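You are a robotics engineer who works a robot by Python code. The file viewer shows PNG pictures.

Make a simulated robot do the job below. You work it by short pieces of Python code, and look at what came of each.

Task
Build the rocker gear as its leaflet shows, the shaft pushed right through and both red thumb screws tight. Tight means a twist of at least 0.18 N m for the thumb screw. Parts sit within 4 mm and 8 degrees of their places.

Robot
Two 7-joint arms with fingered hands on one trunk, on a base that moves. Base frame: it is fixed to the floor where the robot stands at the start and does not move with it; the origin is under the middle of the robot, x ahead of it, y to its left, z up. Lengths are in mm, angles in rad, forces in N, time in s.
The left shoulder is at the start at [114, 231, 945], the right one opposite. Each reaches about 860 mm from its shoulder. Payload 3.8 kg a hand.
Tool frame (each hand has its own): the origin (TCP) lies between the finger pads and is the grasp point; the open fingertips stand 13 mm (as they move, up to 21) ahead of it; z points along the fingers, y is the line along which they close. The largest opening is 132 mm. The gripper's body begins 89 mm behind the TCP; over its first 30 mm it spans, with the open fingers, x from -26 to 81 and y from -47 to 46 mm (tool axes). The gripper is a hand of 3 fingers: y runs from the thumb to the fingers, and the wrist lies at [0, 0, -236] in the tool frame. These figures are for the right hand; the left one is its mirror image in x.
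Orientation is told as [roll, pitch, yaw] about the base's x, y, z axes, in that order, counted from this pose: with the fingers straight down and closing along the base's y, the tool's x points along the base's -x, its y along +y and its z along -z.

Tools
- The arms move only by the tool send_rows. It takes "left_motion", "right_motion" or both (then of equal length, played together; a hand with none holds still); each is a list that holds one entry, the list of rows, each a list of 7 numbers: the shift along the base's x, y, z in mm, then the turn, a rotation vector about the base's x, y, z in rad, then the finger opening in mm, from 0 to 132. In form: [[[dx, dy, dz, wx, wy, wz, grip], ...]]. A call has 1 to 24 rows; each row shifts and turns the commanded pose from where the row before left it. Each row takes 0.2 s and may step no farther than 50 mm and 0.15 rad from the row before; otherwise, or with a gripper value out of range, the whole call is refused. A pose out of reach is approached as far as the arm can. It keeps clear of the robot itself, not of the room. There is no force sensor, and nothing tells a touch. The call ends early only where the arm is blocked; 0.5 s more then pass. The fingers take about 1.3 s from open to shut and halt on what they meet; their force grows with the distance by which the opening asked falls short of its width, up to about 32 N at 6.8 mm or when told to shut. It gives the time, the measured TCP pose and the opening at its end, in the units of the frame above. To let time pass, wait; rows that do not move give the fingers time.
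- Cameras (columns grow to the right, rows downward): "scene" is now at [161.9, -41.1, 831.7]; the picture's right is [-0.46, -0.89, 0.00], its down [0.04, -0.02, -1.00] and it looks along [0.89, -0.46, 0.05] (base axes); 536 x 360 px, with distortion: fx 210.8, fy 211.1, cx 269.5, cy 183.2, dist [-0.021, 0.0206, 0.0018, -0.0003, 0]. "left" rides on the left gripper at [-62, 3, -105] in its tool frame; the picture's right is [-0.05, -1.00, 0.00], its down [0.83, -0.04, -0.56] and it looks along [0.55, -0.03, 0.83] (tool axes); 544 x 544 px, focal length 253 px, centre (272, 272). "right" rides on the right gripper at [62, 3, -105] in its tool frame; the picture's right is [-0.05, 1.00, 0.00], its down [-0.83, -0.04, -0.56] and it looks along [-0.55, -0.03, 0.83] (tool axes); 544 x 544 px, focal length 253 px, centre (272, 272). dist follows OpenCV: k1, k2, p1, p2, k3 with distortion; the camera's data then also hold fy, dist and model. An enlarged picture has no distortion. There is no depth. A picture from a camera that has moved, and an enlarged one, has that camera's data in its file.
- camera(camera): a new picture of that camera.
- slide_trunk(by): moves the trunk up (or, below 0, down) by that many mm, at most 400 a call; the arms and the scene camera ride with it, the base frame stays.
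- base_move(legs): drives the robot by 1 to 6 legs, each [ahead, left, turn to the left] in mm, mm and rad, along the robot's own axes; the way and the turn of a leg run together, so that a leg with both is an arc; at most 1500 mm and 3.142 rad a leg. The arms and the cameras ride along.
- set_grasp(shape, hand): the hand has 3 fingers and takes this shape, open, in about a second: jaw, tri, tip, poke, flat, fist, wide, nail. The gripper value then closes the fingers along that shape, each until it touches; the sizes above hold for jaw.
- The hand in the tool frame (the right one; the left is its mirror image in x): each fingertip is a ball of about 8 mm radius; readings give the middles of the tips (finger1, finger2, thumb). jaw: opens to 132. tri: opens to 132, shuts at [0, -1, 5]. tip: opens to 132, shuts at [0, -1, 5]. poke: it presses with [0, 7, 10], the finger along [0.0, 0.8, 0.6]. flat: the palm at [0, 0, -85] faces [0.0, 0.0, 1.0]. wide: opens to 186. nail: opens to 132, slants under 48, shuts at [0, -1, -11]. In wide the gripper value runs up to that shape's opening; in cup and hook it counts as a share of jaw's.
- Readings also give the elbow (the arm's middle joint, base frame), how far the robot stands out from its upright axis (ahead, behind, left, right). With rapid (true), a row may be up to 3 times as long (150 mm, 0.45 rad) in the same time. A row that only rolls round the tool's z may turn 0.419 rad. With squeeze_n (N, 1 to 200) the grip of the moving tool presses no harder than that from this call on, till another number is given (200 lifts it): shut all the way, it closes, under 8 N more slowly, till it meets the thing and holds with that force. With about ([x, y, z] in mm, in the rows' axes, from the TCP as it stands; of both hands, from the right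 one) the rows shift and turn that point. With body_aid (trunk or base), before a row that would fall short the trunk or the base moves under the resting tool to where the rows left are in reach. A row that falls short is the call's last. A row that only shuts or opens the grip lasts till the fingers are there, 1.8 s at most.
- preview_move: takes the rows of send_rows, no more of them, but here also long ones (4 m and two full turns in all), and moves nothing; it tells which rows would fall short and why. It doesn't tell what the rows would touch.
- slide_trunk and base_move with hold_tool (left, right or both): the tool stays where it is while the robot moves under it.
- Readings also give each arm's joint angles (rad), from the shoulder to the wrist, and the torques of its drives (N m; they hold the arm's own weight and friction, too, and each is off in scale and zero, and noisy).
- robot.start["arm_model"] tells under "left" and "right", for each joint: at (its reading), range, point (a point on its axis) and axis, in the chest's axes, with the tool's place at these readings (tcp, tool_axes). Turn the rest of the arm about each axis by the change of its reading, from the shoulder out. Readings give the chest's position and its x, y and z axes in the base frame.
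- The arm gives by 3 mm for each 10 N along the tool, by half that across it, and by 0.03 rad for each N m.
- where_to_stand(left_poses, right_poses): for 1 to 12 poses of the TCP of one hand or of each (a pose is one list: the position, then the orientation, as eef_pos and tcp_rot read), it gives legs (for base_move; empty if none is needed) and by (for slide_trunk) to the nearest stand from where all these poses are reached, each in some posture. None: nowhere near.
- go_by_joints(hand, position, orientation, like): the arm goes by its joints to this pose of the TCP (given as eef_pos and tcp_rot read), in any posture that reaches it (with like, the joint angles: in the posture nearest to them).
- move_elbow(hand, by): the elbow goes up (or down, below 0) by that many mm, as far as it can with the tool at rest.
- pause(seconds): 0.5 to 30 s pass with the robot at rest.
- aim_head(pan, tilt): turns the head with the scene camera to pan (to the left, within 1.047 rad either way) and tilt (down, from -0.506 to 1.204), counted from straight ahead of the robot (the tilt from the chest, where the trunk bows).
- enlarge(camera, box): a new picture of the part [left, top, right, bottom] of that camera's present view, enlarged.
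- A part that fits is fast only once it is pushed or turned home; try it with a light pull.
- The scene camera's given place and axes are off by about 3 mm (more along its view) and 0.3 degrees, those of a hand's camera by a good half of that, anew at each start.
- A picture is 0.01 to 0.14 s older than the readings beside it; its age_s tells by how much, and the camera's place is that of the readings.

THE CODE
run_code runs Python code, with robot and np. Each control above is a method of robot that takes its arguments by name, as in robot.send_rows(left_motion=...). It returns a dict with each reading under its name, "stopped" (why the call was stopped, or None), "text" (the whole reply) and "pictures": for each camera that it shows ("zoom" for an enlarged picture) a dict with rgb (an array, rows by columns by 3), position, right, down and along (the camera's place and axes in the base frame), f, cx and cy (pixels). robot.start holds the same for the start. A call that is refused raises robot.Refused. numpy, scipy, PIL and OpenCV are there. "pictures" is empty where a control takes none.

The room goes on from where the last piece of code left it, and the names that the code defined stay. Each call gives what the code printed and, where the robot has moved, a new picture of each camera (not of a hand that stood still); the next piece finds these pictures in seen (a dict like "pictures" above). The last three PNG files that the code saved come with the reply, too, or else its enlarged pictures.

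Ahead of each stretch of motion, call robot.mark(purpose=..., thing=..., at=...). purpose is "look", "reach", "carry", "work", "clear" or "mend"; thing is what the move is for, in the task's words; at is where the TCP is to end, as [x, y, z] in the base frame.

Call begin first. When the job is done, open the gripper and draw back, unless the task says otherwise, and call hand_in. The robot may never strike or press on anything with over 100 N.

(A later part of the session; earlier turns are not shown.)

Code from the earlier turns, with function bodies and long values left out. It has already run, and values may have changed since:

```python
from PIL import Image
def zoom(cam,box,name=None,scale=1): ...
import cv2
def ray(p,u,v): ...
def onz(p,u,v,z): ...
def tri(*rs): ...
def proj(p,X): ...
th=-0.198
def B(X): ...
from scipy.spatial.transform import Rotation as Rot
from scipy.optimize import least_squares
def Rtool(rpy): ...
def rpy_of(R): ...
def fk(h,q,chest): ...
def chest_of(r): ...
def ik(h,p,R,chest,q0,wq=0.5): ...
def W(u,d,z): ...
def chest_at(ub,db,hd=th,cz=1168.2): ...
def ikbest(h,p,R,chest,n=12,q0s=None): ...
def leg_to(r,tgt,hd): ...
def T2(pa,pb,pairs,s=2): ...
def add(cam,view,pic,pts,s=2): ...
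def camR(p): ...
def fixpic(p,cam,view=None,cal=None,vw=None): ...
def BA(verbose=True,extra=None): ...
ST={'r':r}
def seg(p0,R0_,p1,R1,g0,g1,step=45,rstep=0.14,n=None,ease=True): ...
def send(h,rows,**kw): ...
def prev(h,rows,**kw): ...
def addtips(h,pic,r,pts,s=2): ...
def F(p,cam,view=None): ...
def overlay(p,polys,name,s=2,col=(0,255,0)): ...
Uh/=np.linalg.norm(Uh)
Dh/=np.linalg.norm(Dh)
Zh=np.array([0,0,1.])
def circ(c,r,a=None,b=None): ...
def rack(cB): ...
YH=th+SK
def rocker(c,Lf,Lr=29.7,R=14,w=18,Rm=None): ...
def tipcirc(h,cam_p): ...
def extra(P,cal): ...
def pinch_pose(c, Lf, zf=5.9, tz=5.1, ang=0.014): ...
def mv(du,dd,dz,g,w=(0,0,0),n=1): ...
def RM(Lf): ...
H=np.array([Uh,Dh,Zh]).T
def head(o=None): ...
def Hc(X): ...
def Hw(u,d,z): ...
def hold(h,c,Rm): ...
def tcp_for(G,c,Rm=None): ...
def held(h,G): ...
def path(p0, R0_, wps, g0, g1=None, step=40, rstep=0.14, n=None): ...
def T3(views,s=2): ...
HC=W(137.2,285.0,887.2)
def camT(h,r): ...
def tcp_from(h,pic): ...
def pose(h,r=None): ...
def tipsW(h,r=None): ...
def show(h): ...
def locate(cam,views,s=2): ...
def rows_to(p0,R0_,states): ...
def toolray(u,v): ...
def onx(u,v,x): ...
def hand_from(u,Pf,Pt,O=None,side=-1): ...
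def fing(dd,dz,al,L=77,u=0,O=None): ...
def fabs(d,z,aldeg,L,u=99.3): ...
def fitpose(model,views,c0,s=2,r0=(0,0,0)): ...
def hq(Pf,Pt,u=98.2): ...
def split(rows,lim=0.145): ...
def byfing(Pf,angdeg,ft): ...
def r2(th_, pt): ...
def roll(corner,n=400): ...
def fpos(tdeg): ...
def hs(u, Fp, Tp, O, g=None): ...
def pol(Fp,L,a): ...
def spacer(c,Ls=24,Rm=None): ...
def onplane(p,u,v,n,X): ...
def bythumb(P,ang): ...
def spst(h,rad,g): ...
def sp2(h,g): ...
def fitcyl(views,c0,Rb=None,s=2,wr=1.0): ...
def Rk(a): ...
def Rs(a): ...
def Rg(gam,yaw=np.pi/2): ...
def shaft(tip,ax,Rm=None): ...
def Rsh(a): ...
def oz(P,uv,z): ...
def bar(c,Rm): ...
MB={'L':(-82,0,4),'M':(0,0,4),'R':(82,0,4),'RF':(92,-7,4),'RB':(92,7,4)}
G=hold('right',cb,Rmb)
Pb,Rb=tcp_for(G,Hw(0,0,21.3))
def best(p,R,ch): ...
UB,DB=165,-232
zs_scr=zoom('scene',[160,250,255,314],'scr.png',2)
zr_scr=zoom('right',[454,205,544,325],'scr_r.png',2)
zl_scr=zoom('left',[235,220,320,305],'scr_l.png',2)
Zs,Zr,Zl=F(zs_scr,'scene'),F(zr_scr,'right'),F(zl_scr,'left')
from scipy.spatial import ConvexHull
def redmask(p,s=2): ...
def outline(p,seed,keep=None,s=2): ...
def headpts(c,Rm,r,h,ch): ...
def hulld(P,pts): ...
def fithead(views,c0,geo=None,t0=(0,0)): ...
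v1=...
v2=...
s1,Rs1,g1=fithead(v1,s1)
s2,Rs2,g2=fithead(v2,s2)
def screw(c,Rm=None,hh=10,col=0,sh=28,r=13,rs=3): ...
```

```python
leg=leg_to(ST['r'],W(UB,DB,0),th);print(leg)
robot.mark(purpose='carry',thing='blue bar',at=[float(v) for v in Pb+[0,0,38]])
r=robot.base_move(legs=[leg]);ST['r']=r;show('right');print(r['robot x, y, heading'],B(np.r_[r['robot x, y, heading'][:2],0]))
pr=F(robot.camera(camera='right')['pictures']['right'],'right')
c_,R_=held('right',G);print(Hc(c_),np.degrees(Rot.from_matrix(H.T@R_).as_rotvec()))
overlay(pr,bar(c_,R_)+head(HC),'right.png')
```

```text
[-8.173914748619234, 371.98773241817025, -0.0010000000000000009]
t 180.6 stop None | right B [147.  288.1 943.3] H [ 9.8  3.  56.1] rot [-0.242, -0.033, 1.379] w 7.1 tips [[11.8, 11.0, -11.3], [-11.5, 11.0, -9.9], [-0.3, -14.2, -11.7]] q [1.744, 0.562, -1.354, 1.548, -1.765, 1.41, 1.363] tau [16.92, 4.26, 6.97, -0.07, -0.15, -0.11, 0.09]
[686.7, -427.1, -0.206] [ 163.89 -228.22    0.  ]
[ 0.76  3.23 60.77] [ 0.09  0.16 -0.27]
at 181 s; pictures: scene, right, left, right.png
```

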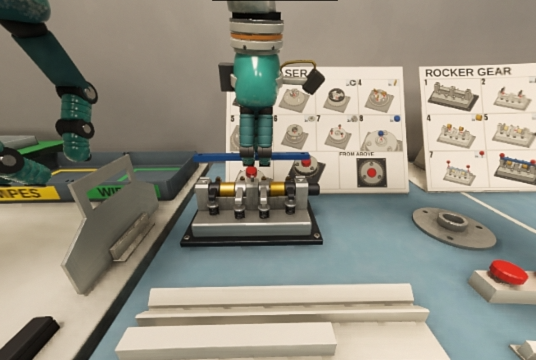

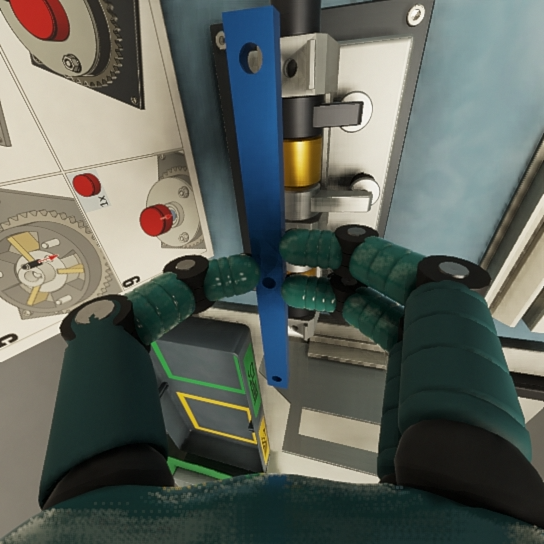

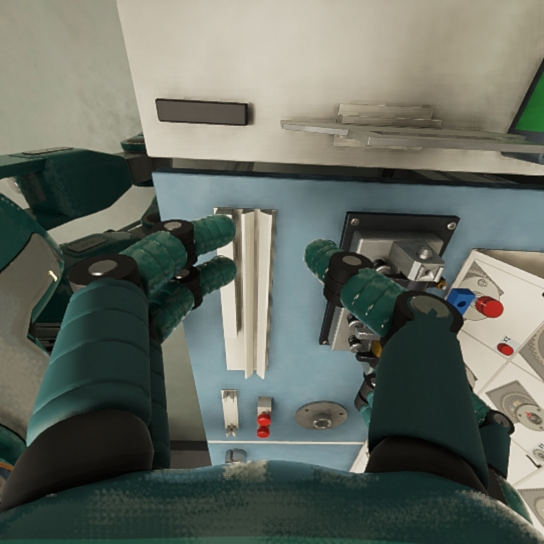

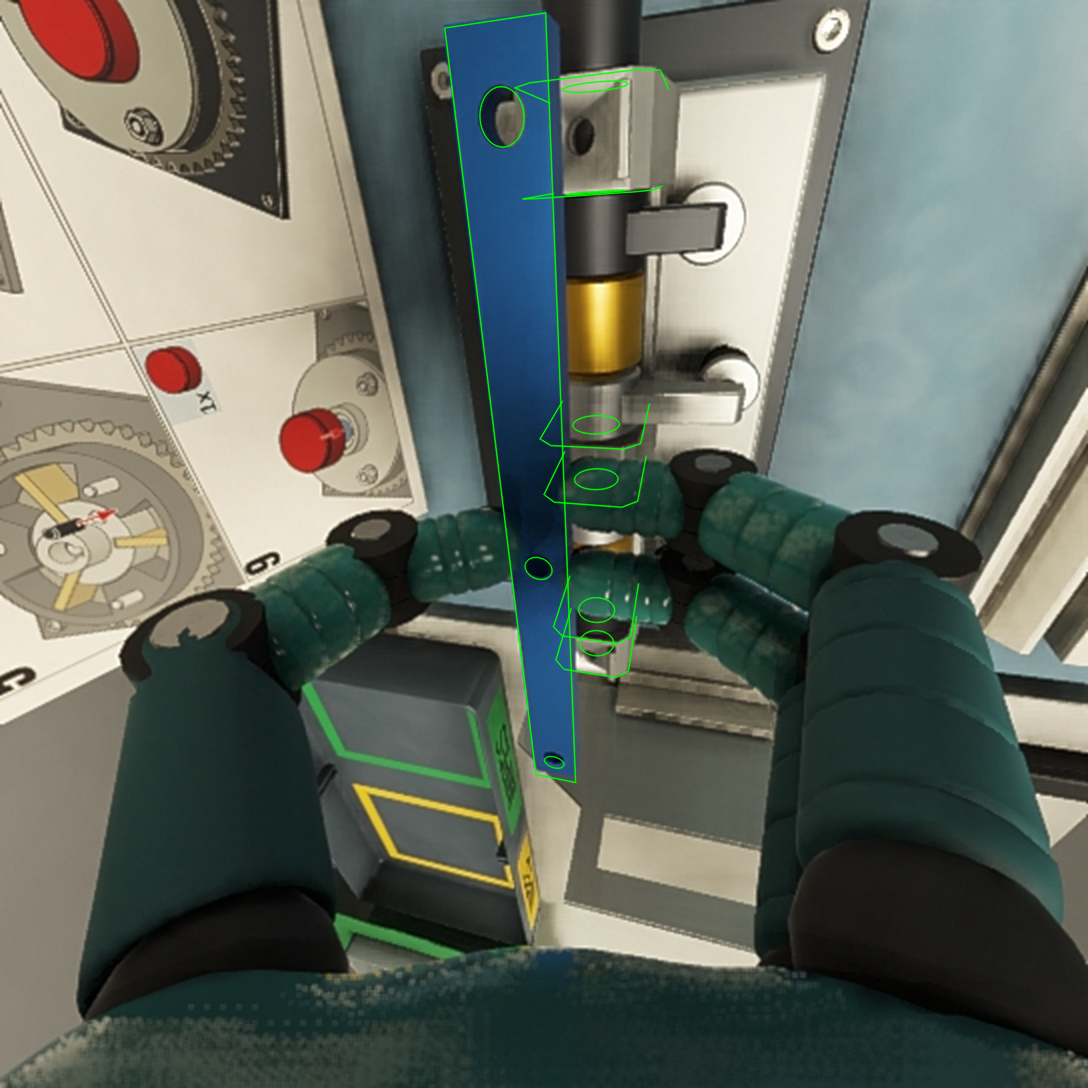

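```python
def tops(o=None):
    o=HC if o is None else o
    P=[circ(o+Uh*u+Zh*17.3,3.3,Uh,Dh) for u in(-82,82)]+[circ(o+Zh*z,2.5,Uh,Dh) for z in(17.3,25)]
    return P
za=F(zoom('right',[210,0,350,140]),'right');overlay(za,bar(c_,R_)+head(HC)+tops(),'za.png')
zb=F(zoom('scene',[188,135,328,228]),'scene');overlay(zb,bar(c_,R_)+head(HC)+tops(),'zb.png')
zc=F(zoom('left',[385,225,485,325]),'left');overlay(zc,bar(c_,R_)+head(HC)+tops(),'zc.png')
```

```text
at 181 s; pictures: za.png, zb.png, zc.png
```

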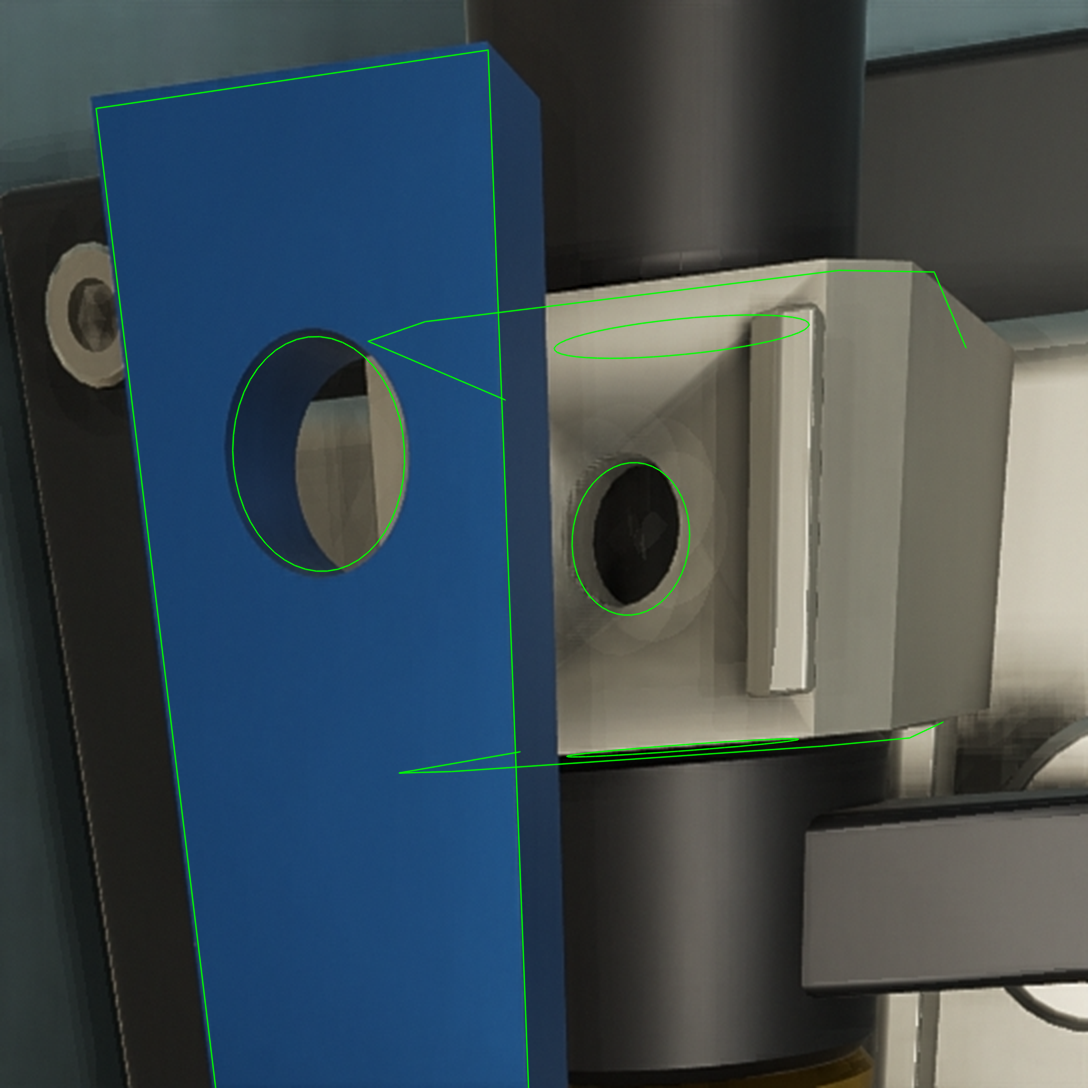

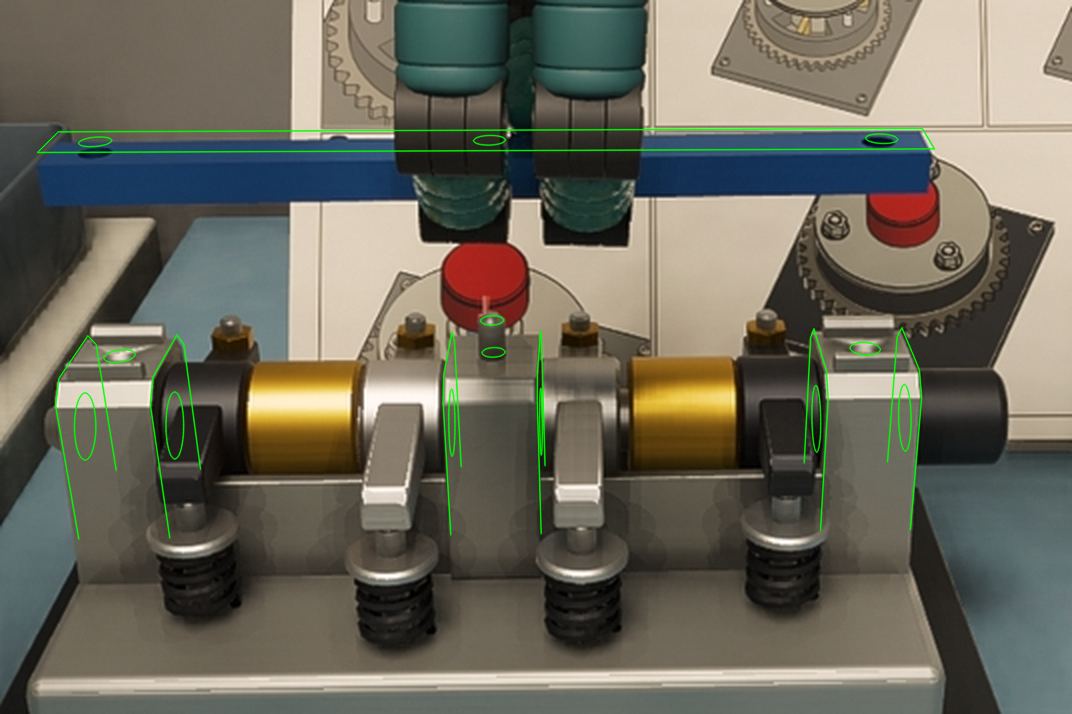

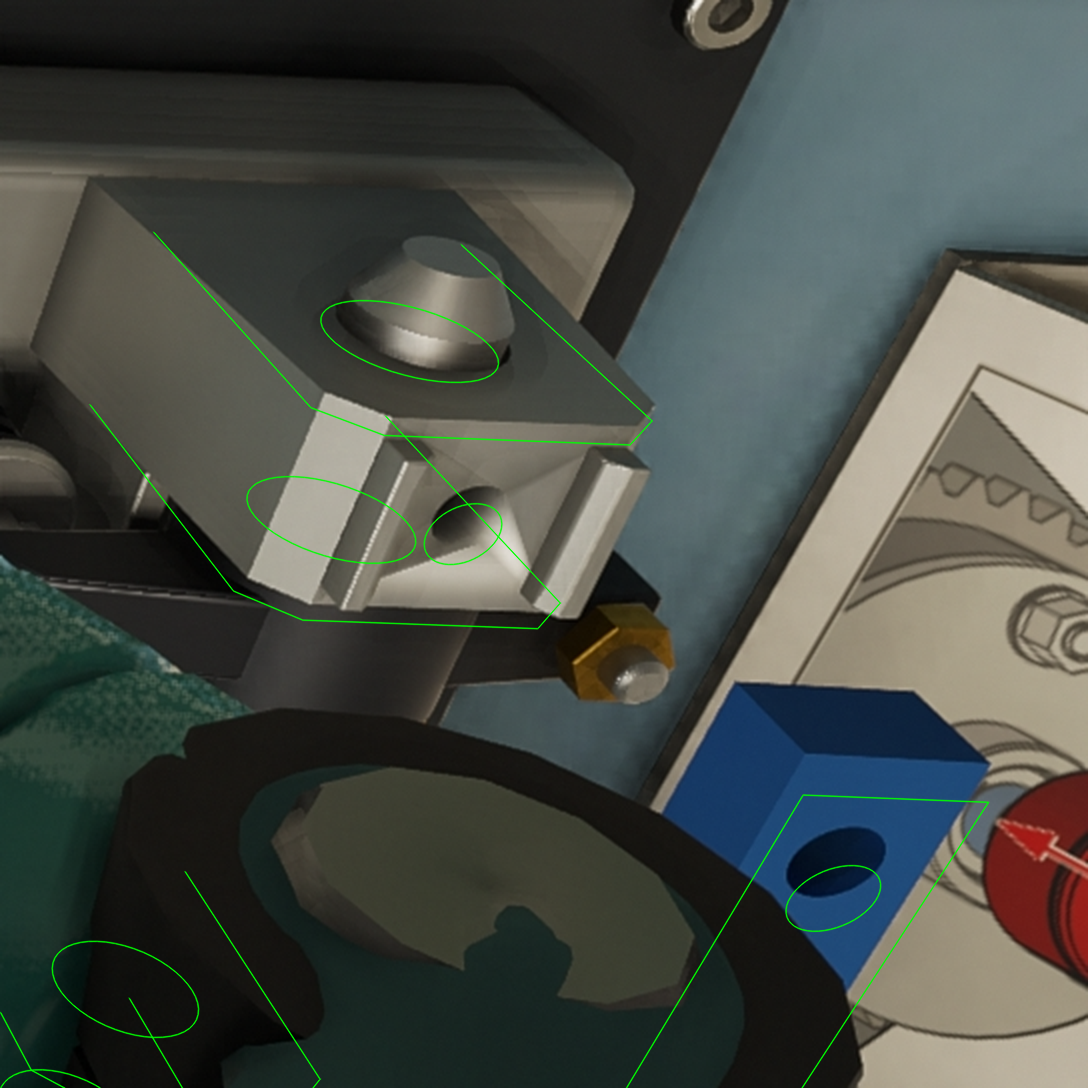

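```python
zd=F(zoom('scene',[188,145,268,198],'zd.png',2),'scene')
ze=F(zoom('scene',[243,145,323,198],'ze.png',2),'scene')
zf=F(zoom('right',[195,220,375,400],'zf.png',2),'right')
```

```text
at 181 s; pictures: zd.png, ze.png, zf.png
```

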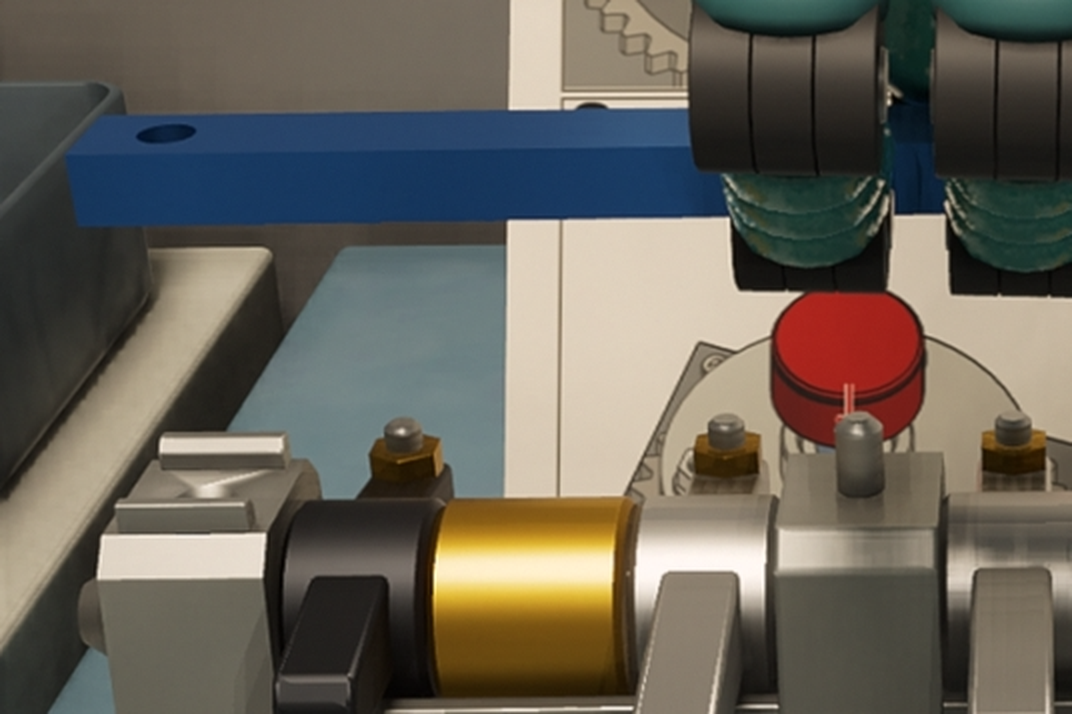

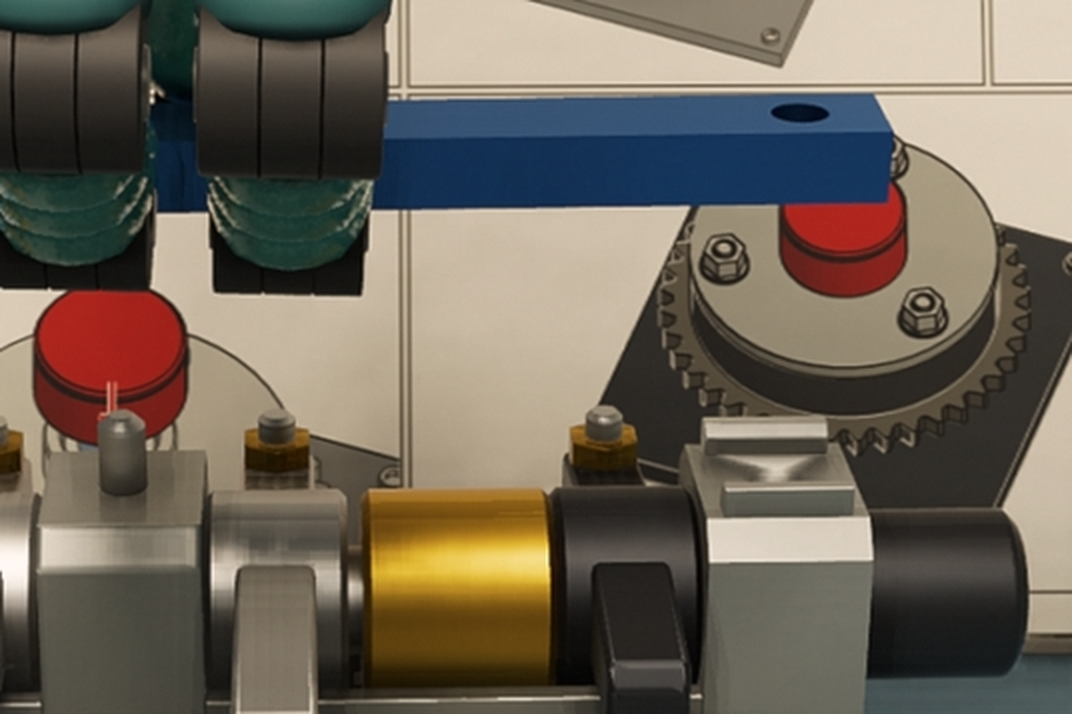

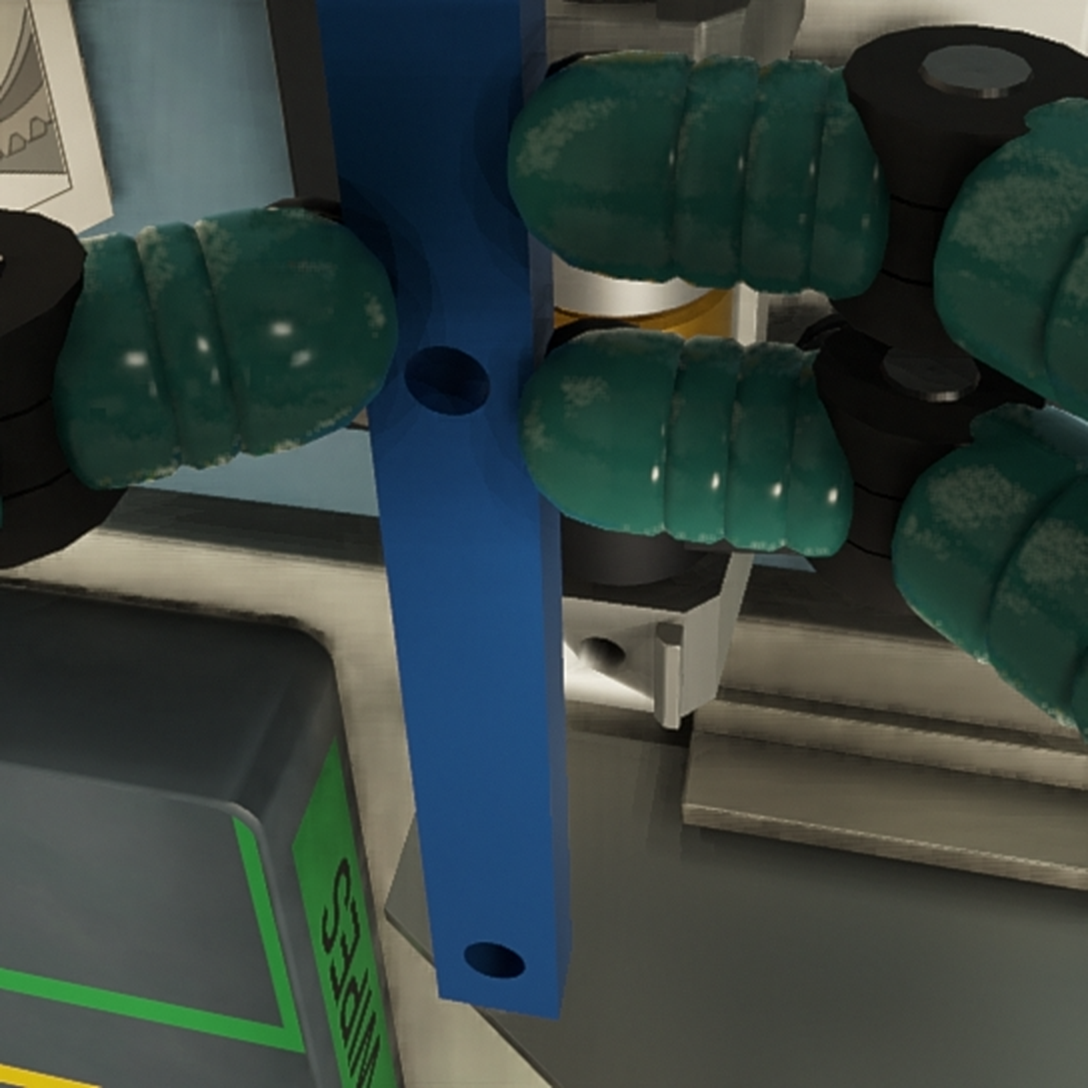

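```python
def adj(p,x):
    q=dict(p);Rr=Rot.from_rotvec(x[3:6]).as_matrix()
    q['position']=np.array(p['position'])+x[:3]
    for k in('right','down','along'): q[k]=Rr@np.array(p[k])
    return q
def hp(k,g):
    a,b,zt,zc,zp=g
    u,t=k
    return {'t':(u,-a,zt),'c':(u,-b,zc),'T':(u,a,zt),'C':(u,b,zc),'p':(u,0,zp)}[t]
MB.update({'LBb':(-92,7,-4),'RBb':(92,7,-4)})
obs=[('right',za,{(92,'t'):(827,260),(72,'t'):(814,735),(92,'c'):(912,263),(72,'c'):(890,730)},{'RB':(90,97),'RF':(487,41),'RFb':(540,98),'R':(317,452)}),
('right',zf,{(-72,'t'):(686,611),(-72,'c'):(722,596),(-92,'c'):(716,698)},{'M':(447,380),'L':(494,960),'LB':(439,997),'LF':(560,1019)}),
('left',zc,{(-92,'t'):(390,416),(-92,'c'):(325,393),(-72,'c'):(246,577),(-72,'t'):(311,603),(-92,'T'):(633,427),(-92,'C'):(655,407)},{'LF':(805,754),'LB':(991,764),'LFb':(736,682),'LBb':(914,691),'L':(836,862)}),
('scene',zd,{(-92,'t'):(101,534),(-72,'t'):(267,532),(-92,'c'):(98,579),(-72,'c'):(265,578),(0,'p'):(859,415),(-10,'c'):(777,574),(10,'c'):(942,571),(10,'T'):(943,451)},{'LF':(66,156),'LFb':(76,227),'L':(166,133),'LB':(102,116)}),
('scene',ze,{(72,'t'):(706,517),(92,'t'):(869,517),(72,'c'):(708,562),(92,'c'):(873,561),(0,'p'):(121,413)},{'RF':(893,131),'RFb':(887,202),'R':(800,113),'RB':(874,94)})]
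ci={'right':0,'left':1,'scene':2}
def joint(obs,c0,R0b,free=True):
    def f(x):
        dH=x[:3];RH=H@Rot.from_rotvec([0,0,x[3]]).as_matrix();g=x[4:9];c=x[9:12];Rm=H@Rot.from_rotvec(x[12:15]).as_matrix();res=[]
        for cam,p,hpts,bpts in obs:
            q=adj(p,x[15+6*ci[cam]:21+6*ci[cam]])
            L=[(HC+dH+RH@np.array(hp(k,g)),uv) for k,uv in hpts.items()]+[(c+Rm@np.array(MB[k]),uv) for k,uv in bpts.items()]
            for X,uv in L: res.append((proj(q,X)[0]-(np.array(uv)+.5)/2)/q['f']*((X-q['position'])@q['along'])/0.2)
        pri=[x[15:21]/np.r_[[.05]*3,[.0002]*3],x[21:27]/np.r_[[1]*3,[.003]*3],x[27:33]/np.r_[[1.5]*3,[.003]*3],[(g[2]-17.3)/0.05]]
        return np.concatenate(res+pri)
    x0=np.r_[0,0,0,0,11,15,17.3,13.3,26,c0,Rot.from_matrix(H.T@R0b).as_rotvec(),np.zeros(18)]
    s_=least_squares(f,x0,loss='soft_l1');x=s_.x
    print('head shift',(H.T@x[:3]).round(2),'yaw',np.degrees(x[3]).round(2),'geo',x[4:9].round(2))
    print('bar',Hc(x[9:12]).round(2),np.degrees(x[12:15]).round(2),'rms',np.sqrt(np.mean(s_.fun**2))*0.2,'max',np.abs(s_.fun).max()*0.2)
    print('cams',(H.T@x[21:24]).round(2),(x[24:27]*1e3).round(1),(H.T@x[27:30]).round(2),(x[30:33]*1e3).round(1))
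    return x
xj=joint(obs,c_,R_)
Zd=adj(zd,xj[27:33])
for d in(-8,-11,-14,-17,-20):
    print(d,Hc(onplane(Zd,810/2,291/2,Dh,HC+Dh*(3+d))).round(1))
print([Hc(t).round(1) for t in tipsW('right')])
```

```text
head shift [0.44 0.25 0.25] yaw 0.17 geo [10.87 14.95 17.3  13.27 27.44]
bar [ 0.91  3.49 60.16] [ 0.92 -0.49 -0.45] rms 0.17872089640658687 max 0.9078194498295972
cams [ 1.57 -0.27  0.74] [-0.4 -0.6 -1.7] [0.14 0.24 1.28] [-0.2  0.4 -1.3]
-8 [-4.5 -5.  46.3]
-11 [-4.2 -8.  47.4]
-14 [ -3.9 -11.   48.6]
-17 [ -3.7 -14.   49.8]
-20 [ -3.4 -17.   50.9]
[array([ 21.8, -10.4,  64.1]), array([ -1.5, -10. ,  63.5]), array([10.1, 14. , 70.9])]
at 181 s; pictures: none, as the robot has not moved
```

```python
G=hold('right',xj[9:12],H@Rot.from_rotvec(xj[12:15]).as_matrix())
HC_old,H_old=HC.copy(),H.copy()
HC=HC+xj[:3];H=H@Rot.from_rotvec([0,0,xj[3]]).as_matrix();Uh,Dh,Zh=H.T;YH=YH+xj[3]
geo=xj[4:9].copy();cL=xj[21:27].copy();cS=xj[27:33].copy()
p0,R0_=pose('right');P1,R1=tcp_for(G,Hw(0,0,34.5))
rows=path(p0,R0_,[(P1,R1)],0,0,n=4)
robot.mark(purpose='carry',thing='blue bar',at=[float(v) for v in tcp_for(G,Hw(0,0,22))[0]])
r=send('right',rows)
c_,R_=held('right',G);print(Hc(c_),np.degrees(Rot.from_matrix(H.T@R_).as_rotvec()))
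def barf(c,Rm):
    u_,d_,z_=Rm.T
    return bar(c,Rm)+[np.array([c+u_*a+d_*b-z_*4 for a,b in[(-92,7),(-92,-7),(92,-7),(92,7)]])]
def peds():
    a,b,zt,zc,zp=geo
    return [np.array([Hw(uc+s,d,z) for d,z in[(-b,-10),(-b,zc),(-a,zt),(a,zt),(b,zc)]]) for uc in(-82,0,82) for s in(-10,10)]+[circ(Hw(0,0,z),2.7,Uh,Dh) for z in(17.3,25.5)]
za=F(zoom('right',[210,0,350,140]),'right');overlay(za,barf(c_,R_)+peds(),'za.png')
zb=adj(F(zoom('scene',[188,140,328,233]),'scene'),cS);overlay(zb,barf(c_,R_)+peds(),'zb.png')
zc=adj(F(zoom('left',[385,225,485,325]),'left'),cL);overlay(zc,barf(c_,R_)+peds(),'zc.png')
```

```text
t 181.7 stop None | right B [146.8 284.4 917.9] H [ 9.1 -1.  30.4] rot [-0.223, -0.04, 1.388] w 7.1 tips [[11.8, 11.0, -11.3], [-11.5, 11.0, -9.9], [-0.3, -14.2, -11.7]] q [1.702, 0.55, -1.372, 1.539, -1.785, 1.375, 1.356] tau [17.01, 3.98, 6.95, -0.65, -0.16, -0.12, 0.01]
[ 0.27 -0.46 34.49] [-0.16 -0.03 -0.04]
at 182 s; pictures: scene, right, za.png, zb.png, zc.png
```

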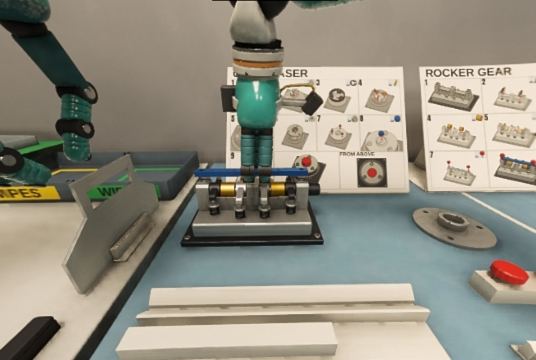

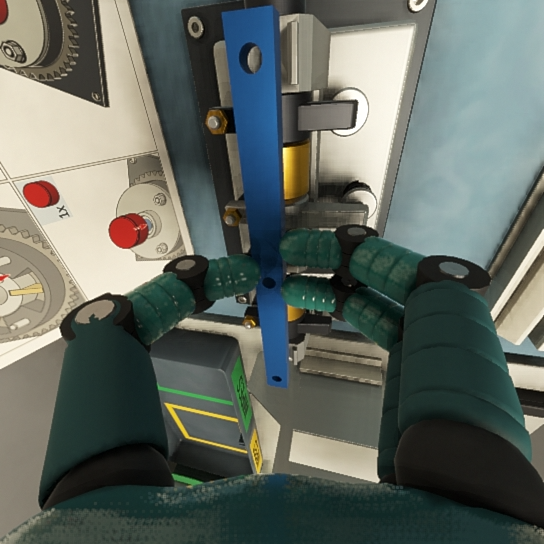

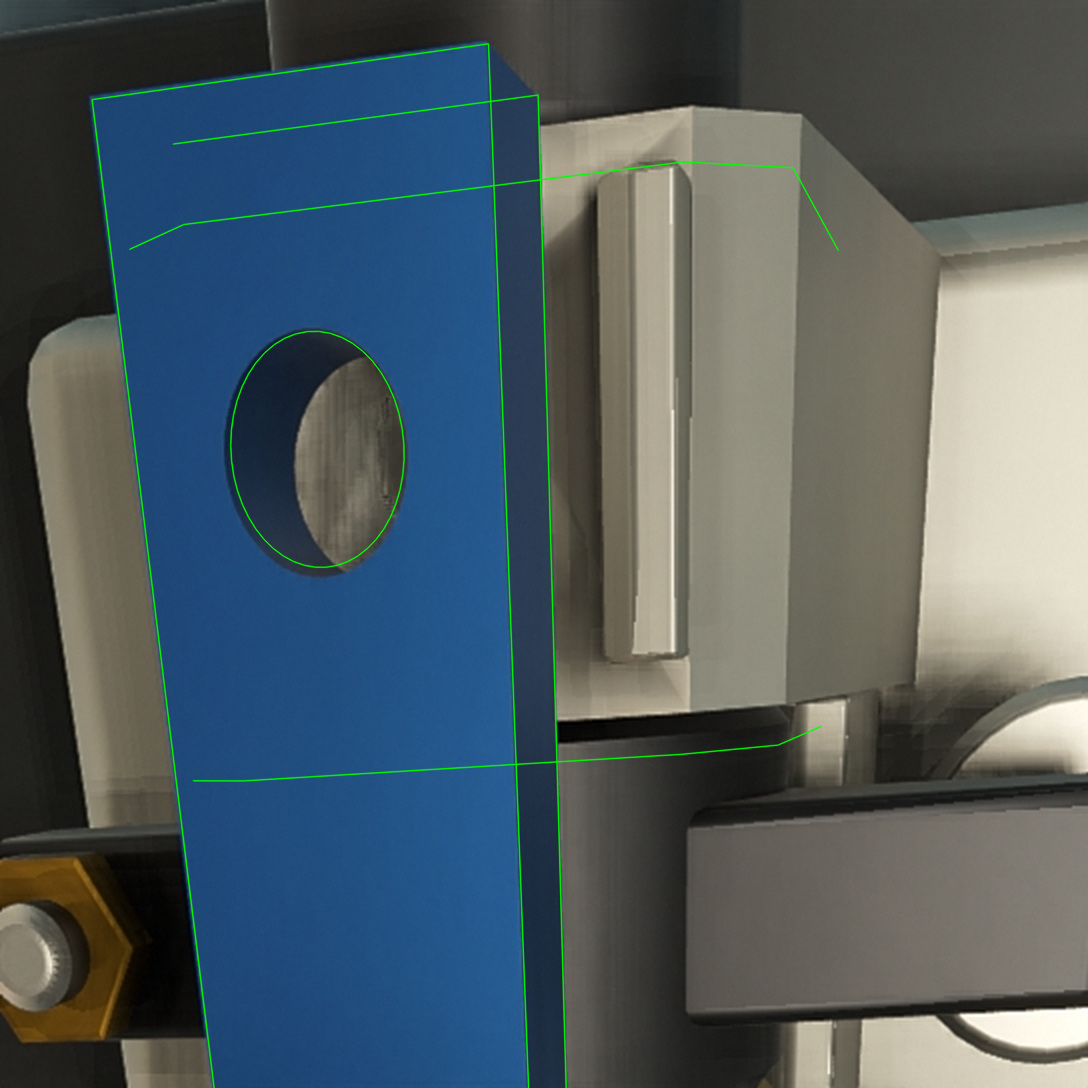

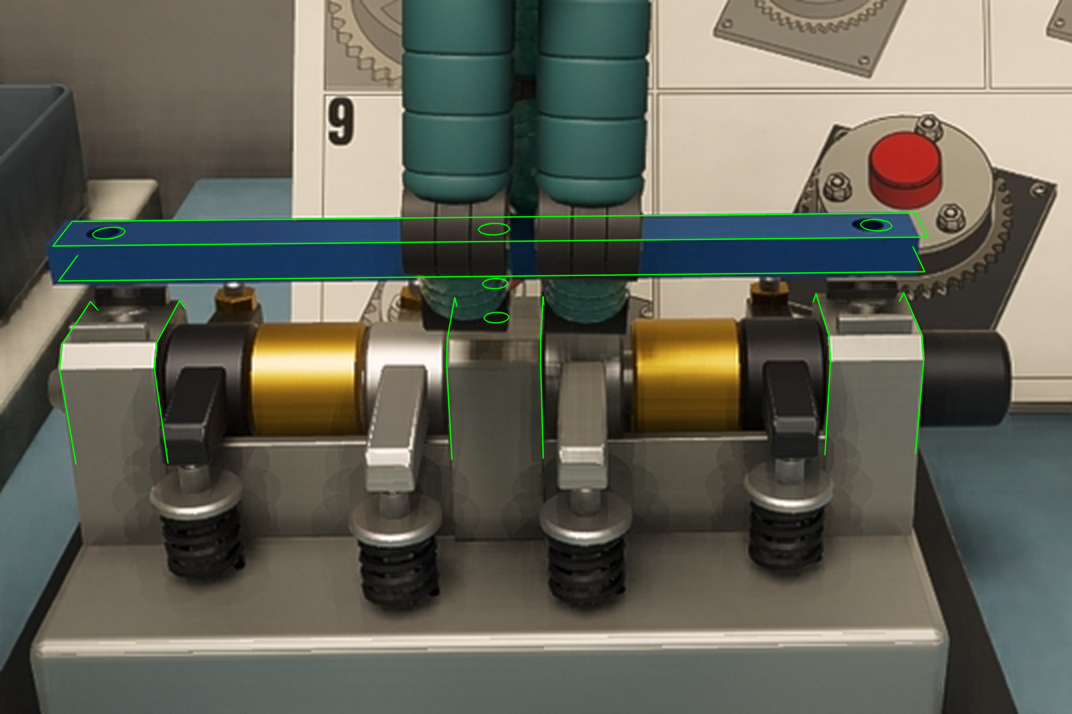

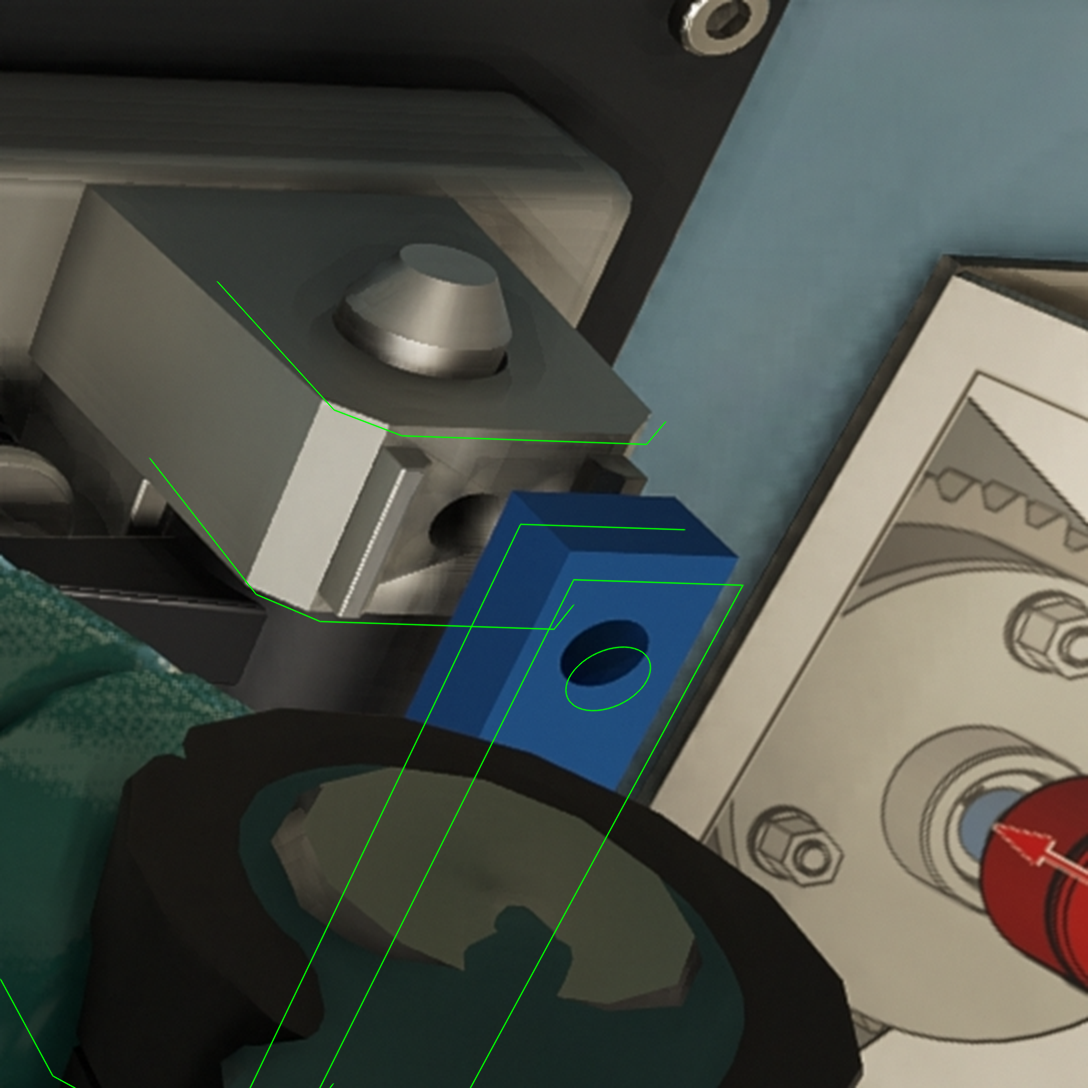

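```python
obs=[('right',za,{(92,'t'):(692,106),(72,'t'):(692,710),(92,'c'):(802,114),(72,'c'):(786,703)},{'RB':(90,97),'RF':(487,41),'RFb':(540,98),'R':(317,452)}),
('left',zc,{(-92,'t'):(388,424),(-92,'c'):(324,400),(-72,'c'):(246,584),(-72,'t'):(309,611),(-92,'T'):(632,433),(-92,'C'):(652,413)},{'LF':(568,551),'LB':(739,556),'LFb':(511,491),'LBb':(674,497),'L':(605,653)}),
('scene',zb,{(-92,'t'):(62,343),(-72,'t'):(157,342),(-92,'c'):(61,369),(-72,'c'):(156,369),(72,'t'):(831,336),(92,'t'):(922,335),(72,'c'):(832,361),(92,'c'):(924,360)},{'LF':(48,244),'LFb':(54,284),'L':(103,233),'RF':(919,238),'RFb':(917,276),'R':(868,226)})]
zf=F(zoom('right',[195,220,375,400],'zf.png',2),'right')
obs.append(('right',zf,{},{'M':(447,380),'L':(494,960),'LB':(439,997),'LF':(560,1019)}))
xj=joint(obs,c_,R_)
print('rel',H.T@(xj[9:12]-HC-xj[:3]),np.degrees(xj[12:15]-[0,0,xj[3]]))
```

```text
head shift [ 1.63 -0.34  0.28] yaw -0.11 geo [10.86 14.84 17.3  13.26  9.14]
bar [ 0.3  -0.46 34.41] [-0.6   0.04 -0.01] rms 0.16850585920803937 max 0.5996278863260027
cams [1.51 0.43 0.96] [-1.4 -1.2 -1.7] [ 0.78 -0.57  0.37] [-1.2 -0.2 -1.2]
rel [-1.33 -0.12 34.13] [-0.6   0.04  0.09]
at 182 s; pictures: zf.png
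```

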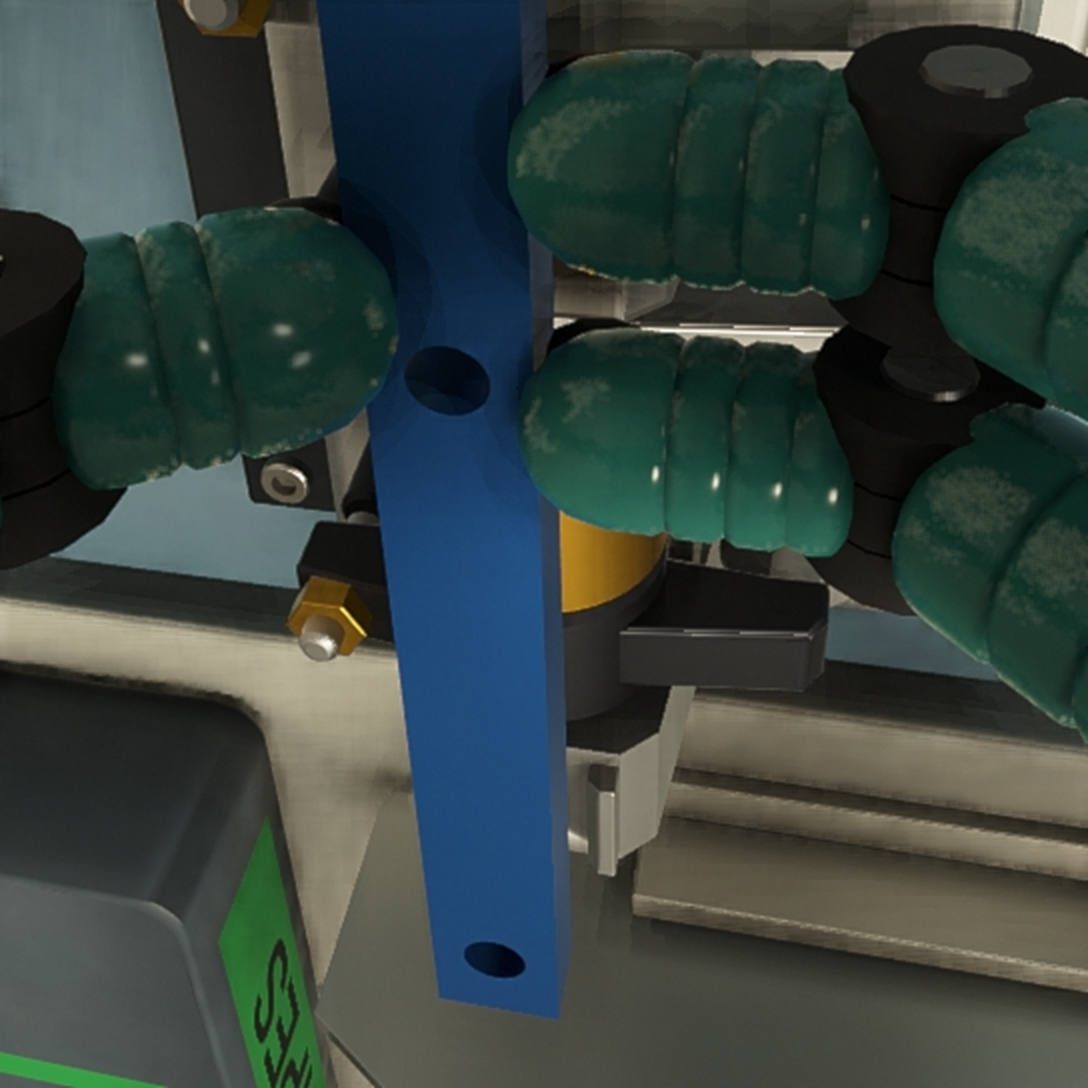

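```python
rows=mv(1.4,0.1,-2.5,0)+mv(0,0,-4,0)+mv(0,0,-3.5,0)+mv(0,0,-2.2,0)
r=send('right',rows)
c_,R_=held('right',G);print(Hc(c_),np.degrees(Rot.from_matrix(H.T@R_).as_rotvec()))
za=F(zoom('right',[210,0,350,140]),'right');overlay(za,barf(c_,R_)+peds(),'za.png')
zb=adj(F(zoom('scene',[188,140,328,233],'zb.png',2),'scene'),cS)
zc=adj(F(zoom('left',[385,225,485,325],'zc.png',2),'left'),cL)
```

```text
t 182.8 stop None | right B [146.8 284.3 905.8] H [ 9.1 -1.1 18.4] rot [-0.223, -0.04, 1.388] w 7.1 tips [[11.8, 11.0, -11.3], [-12.8, 10.3, -11.2], [-0.3, -14.2, -11.7]] q [1.682, 0.546, -1.382, 1.538, -1.803, 1.358, 1.358] tau [17.1, 3.41, 6.81, -0.09, -0.17, -0.09, 0.07]
[ 0.25 -0.61 22.47] [-0.14 -0.05 -0.07]
at 183 s; pictures: scene, right, za.png, zb.png, zc.png
```

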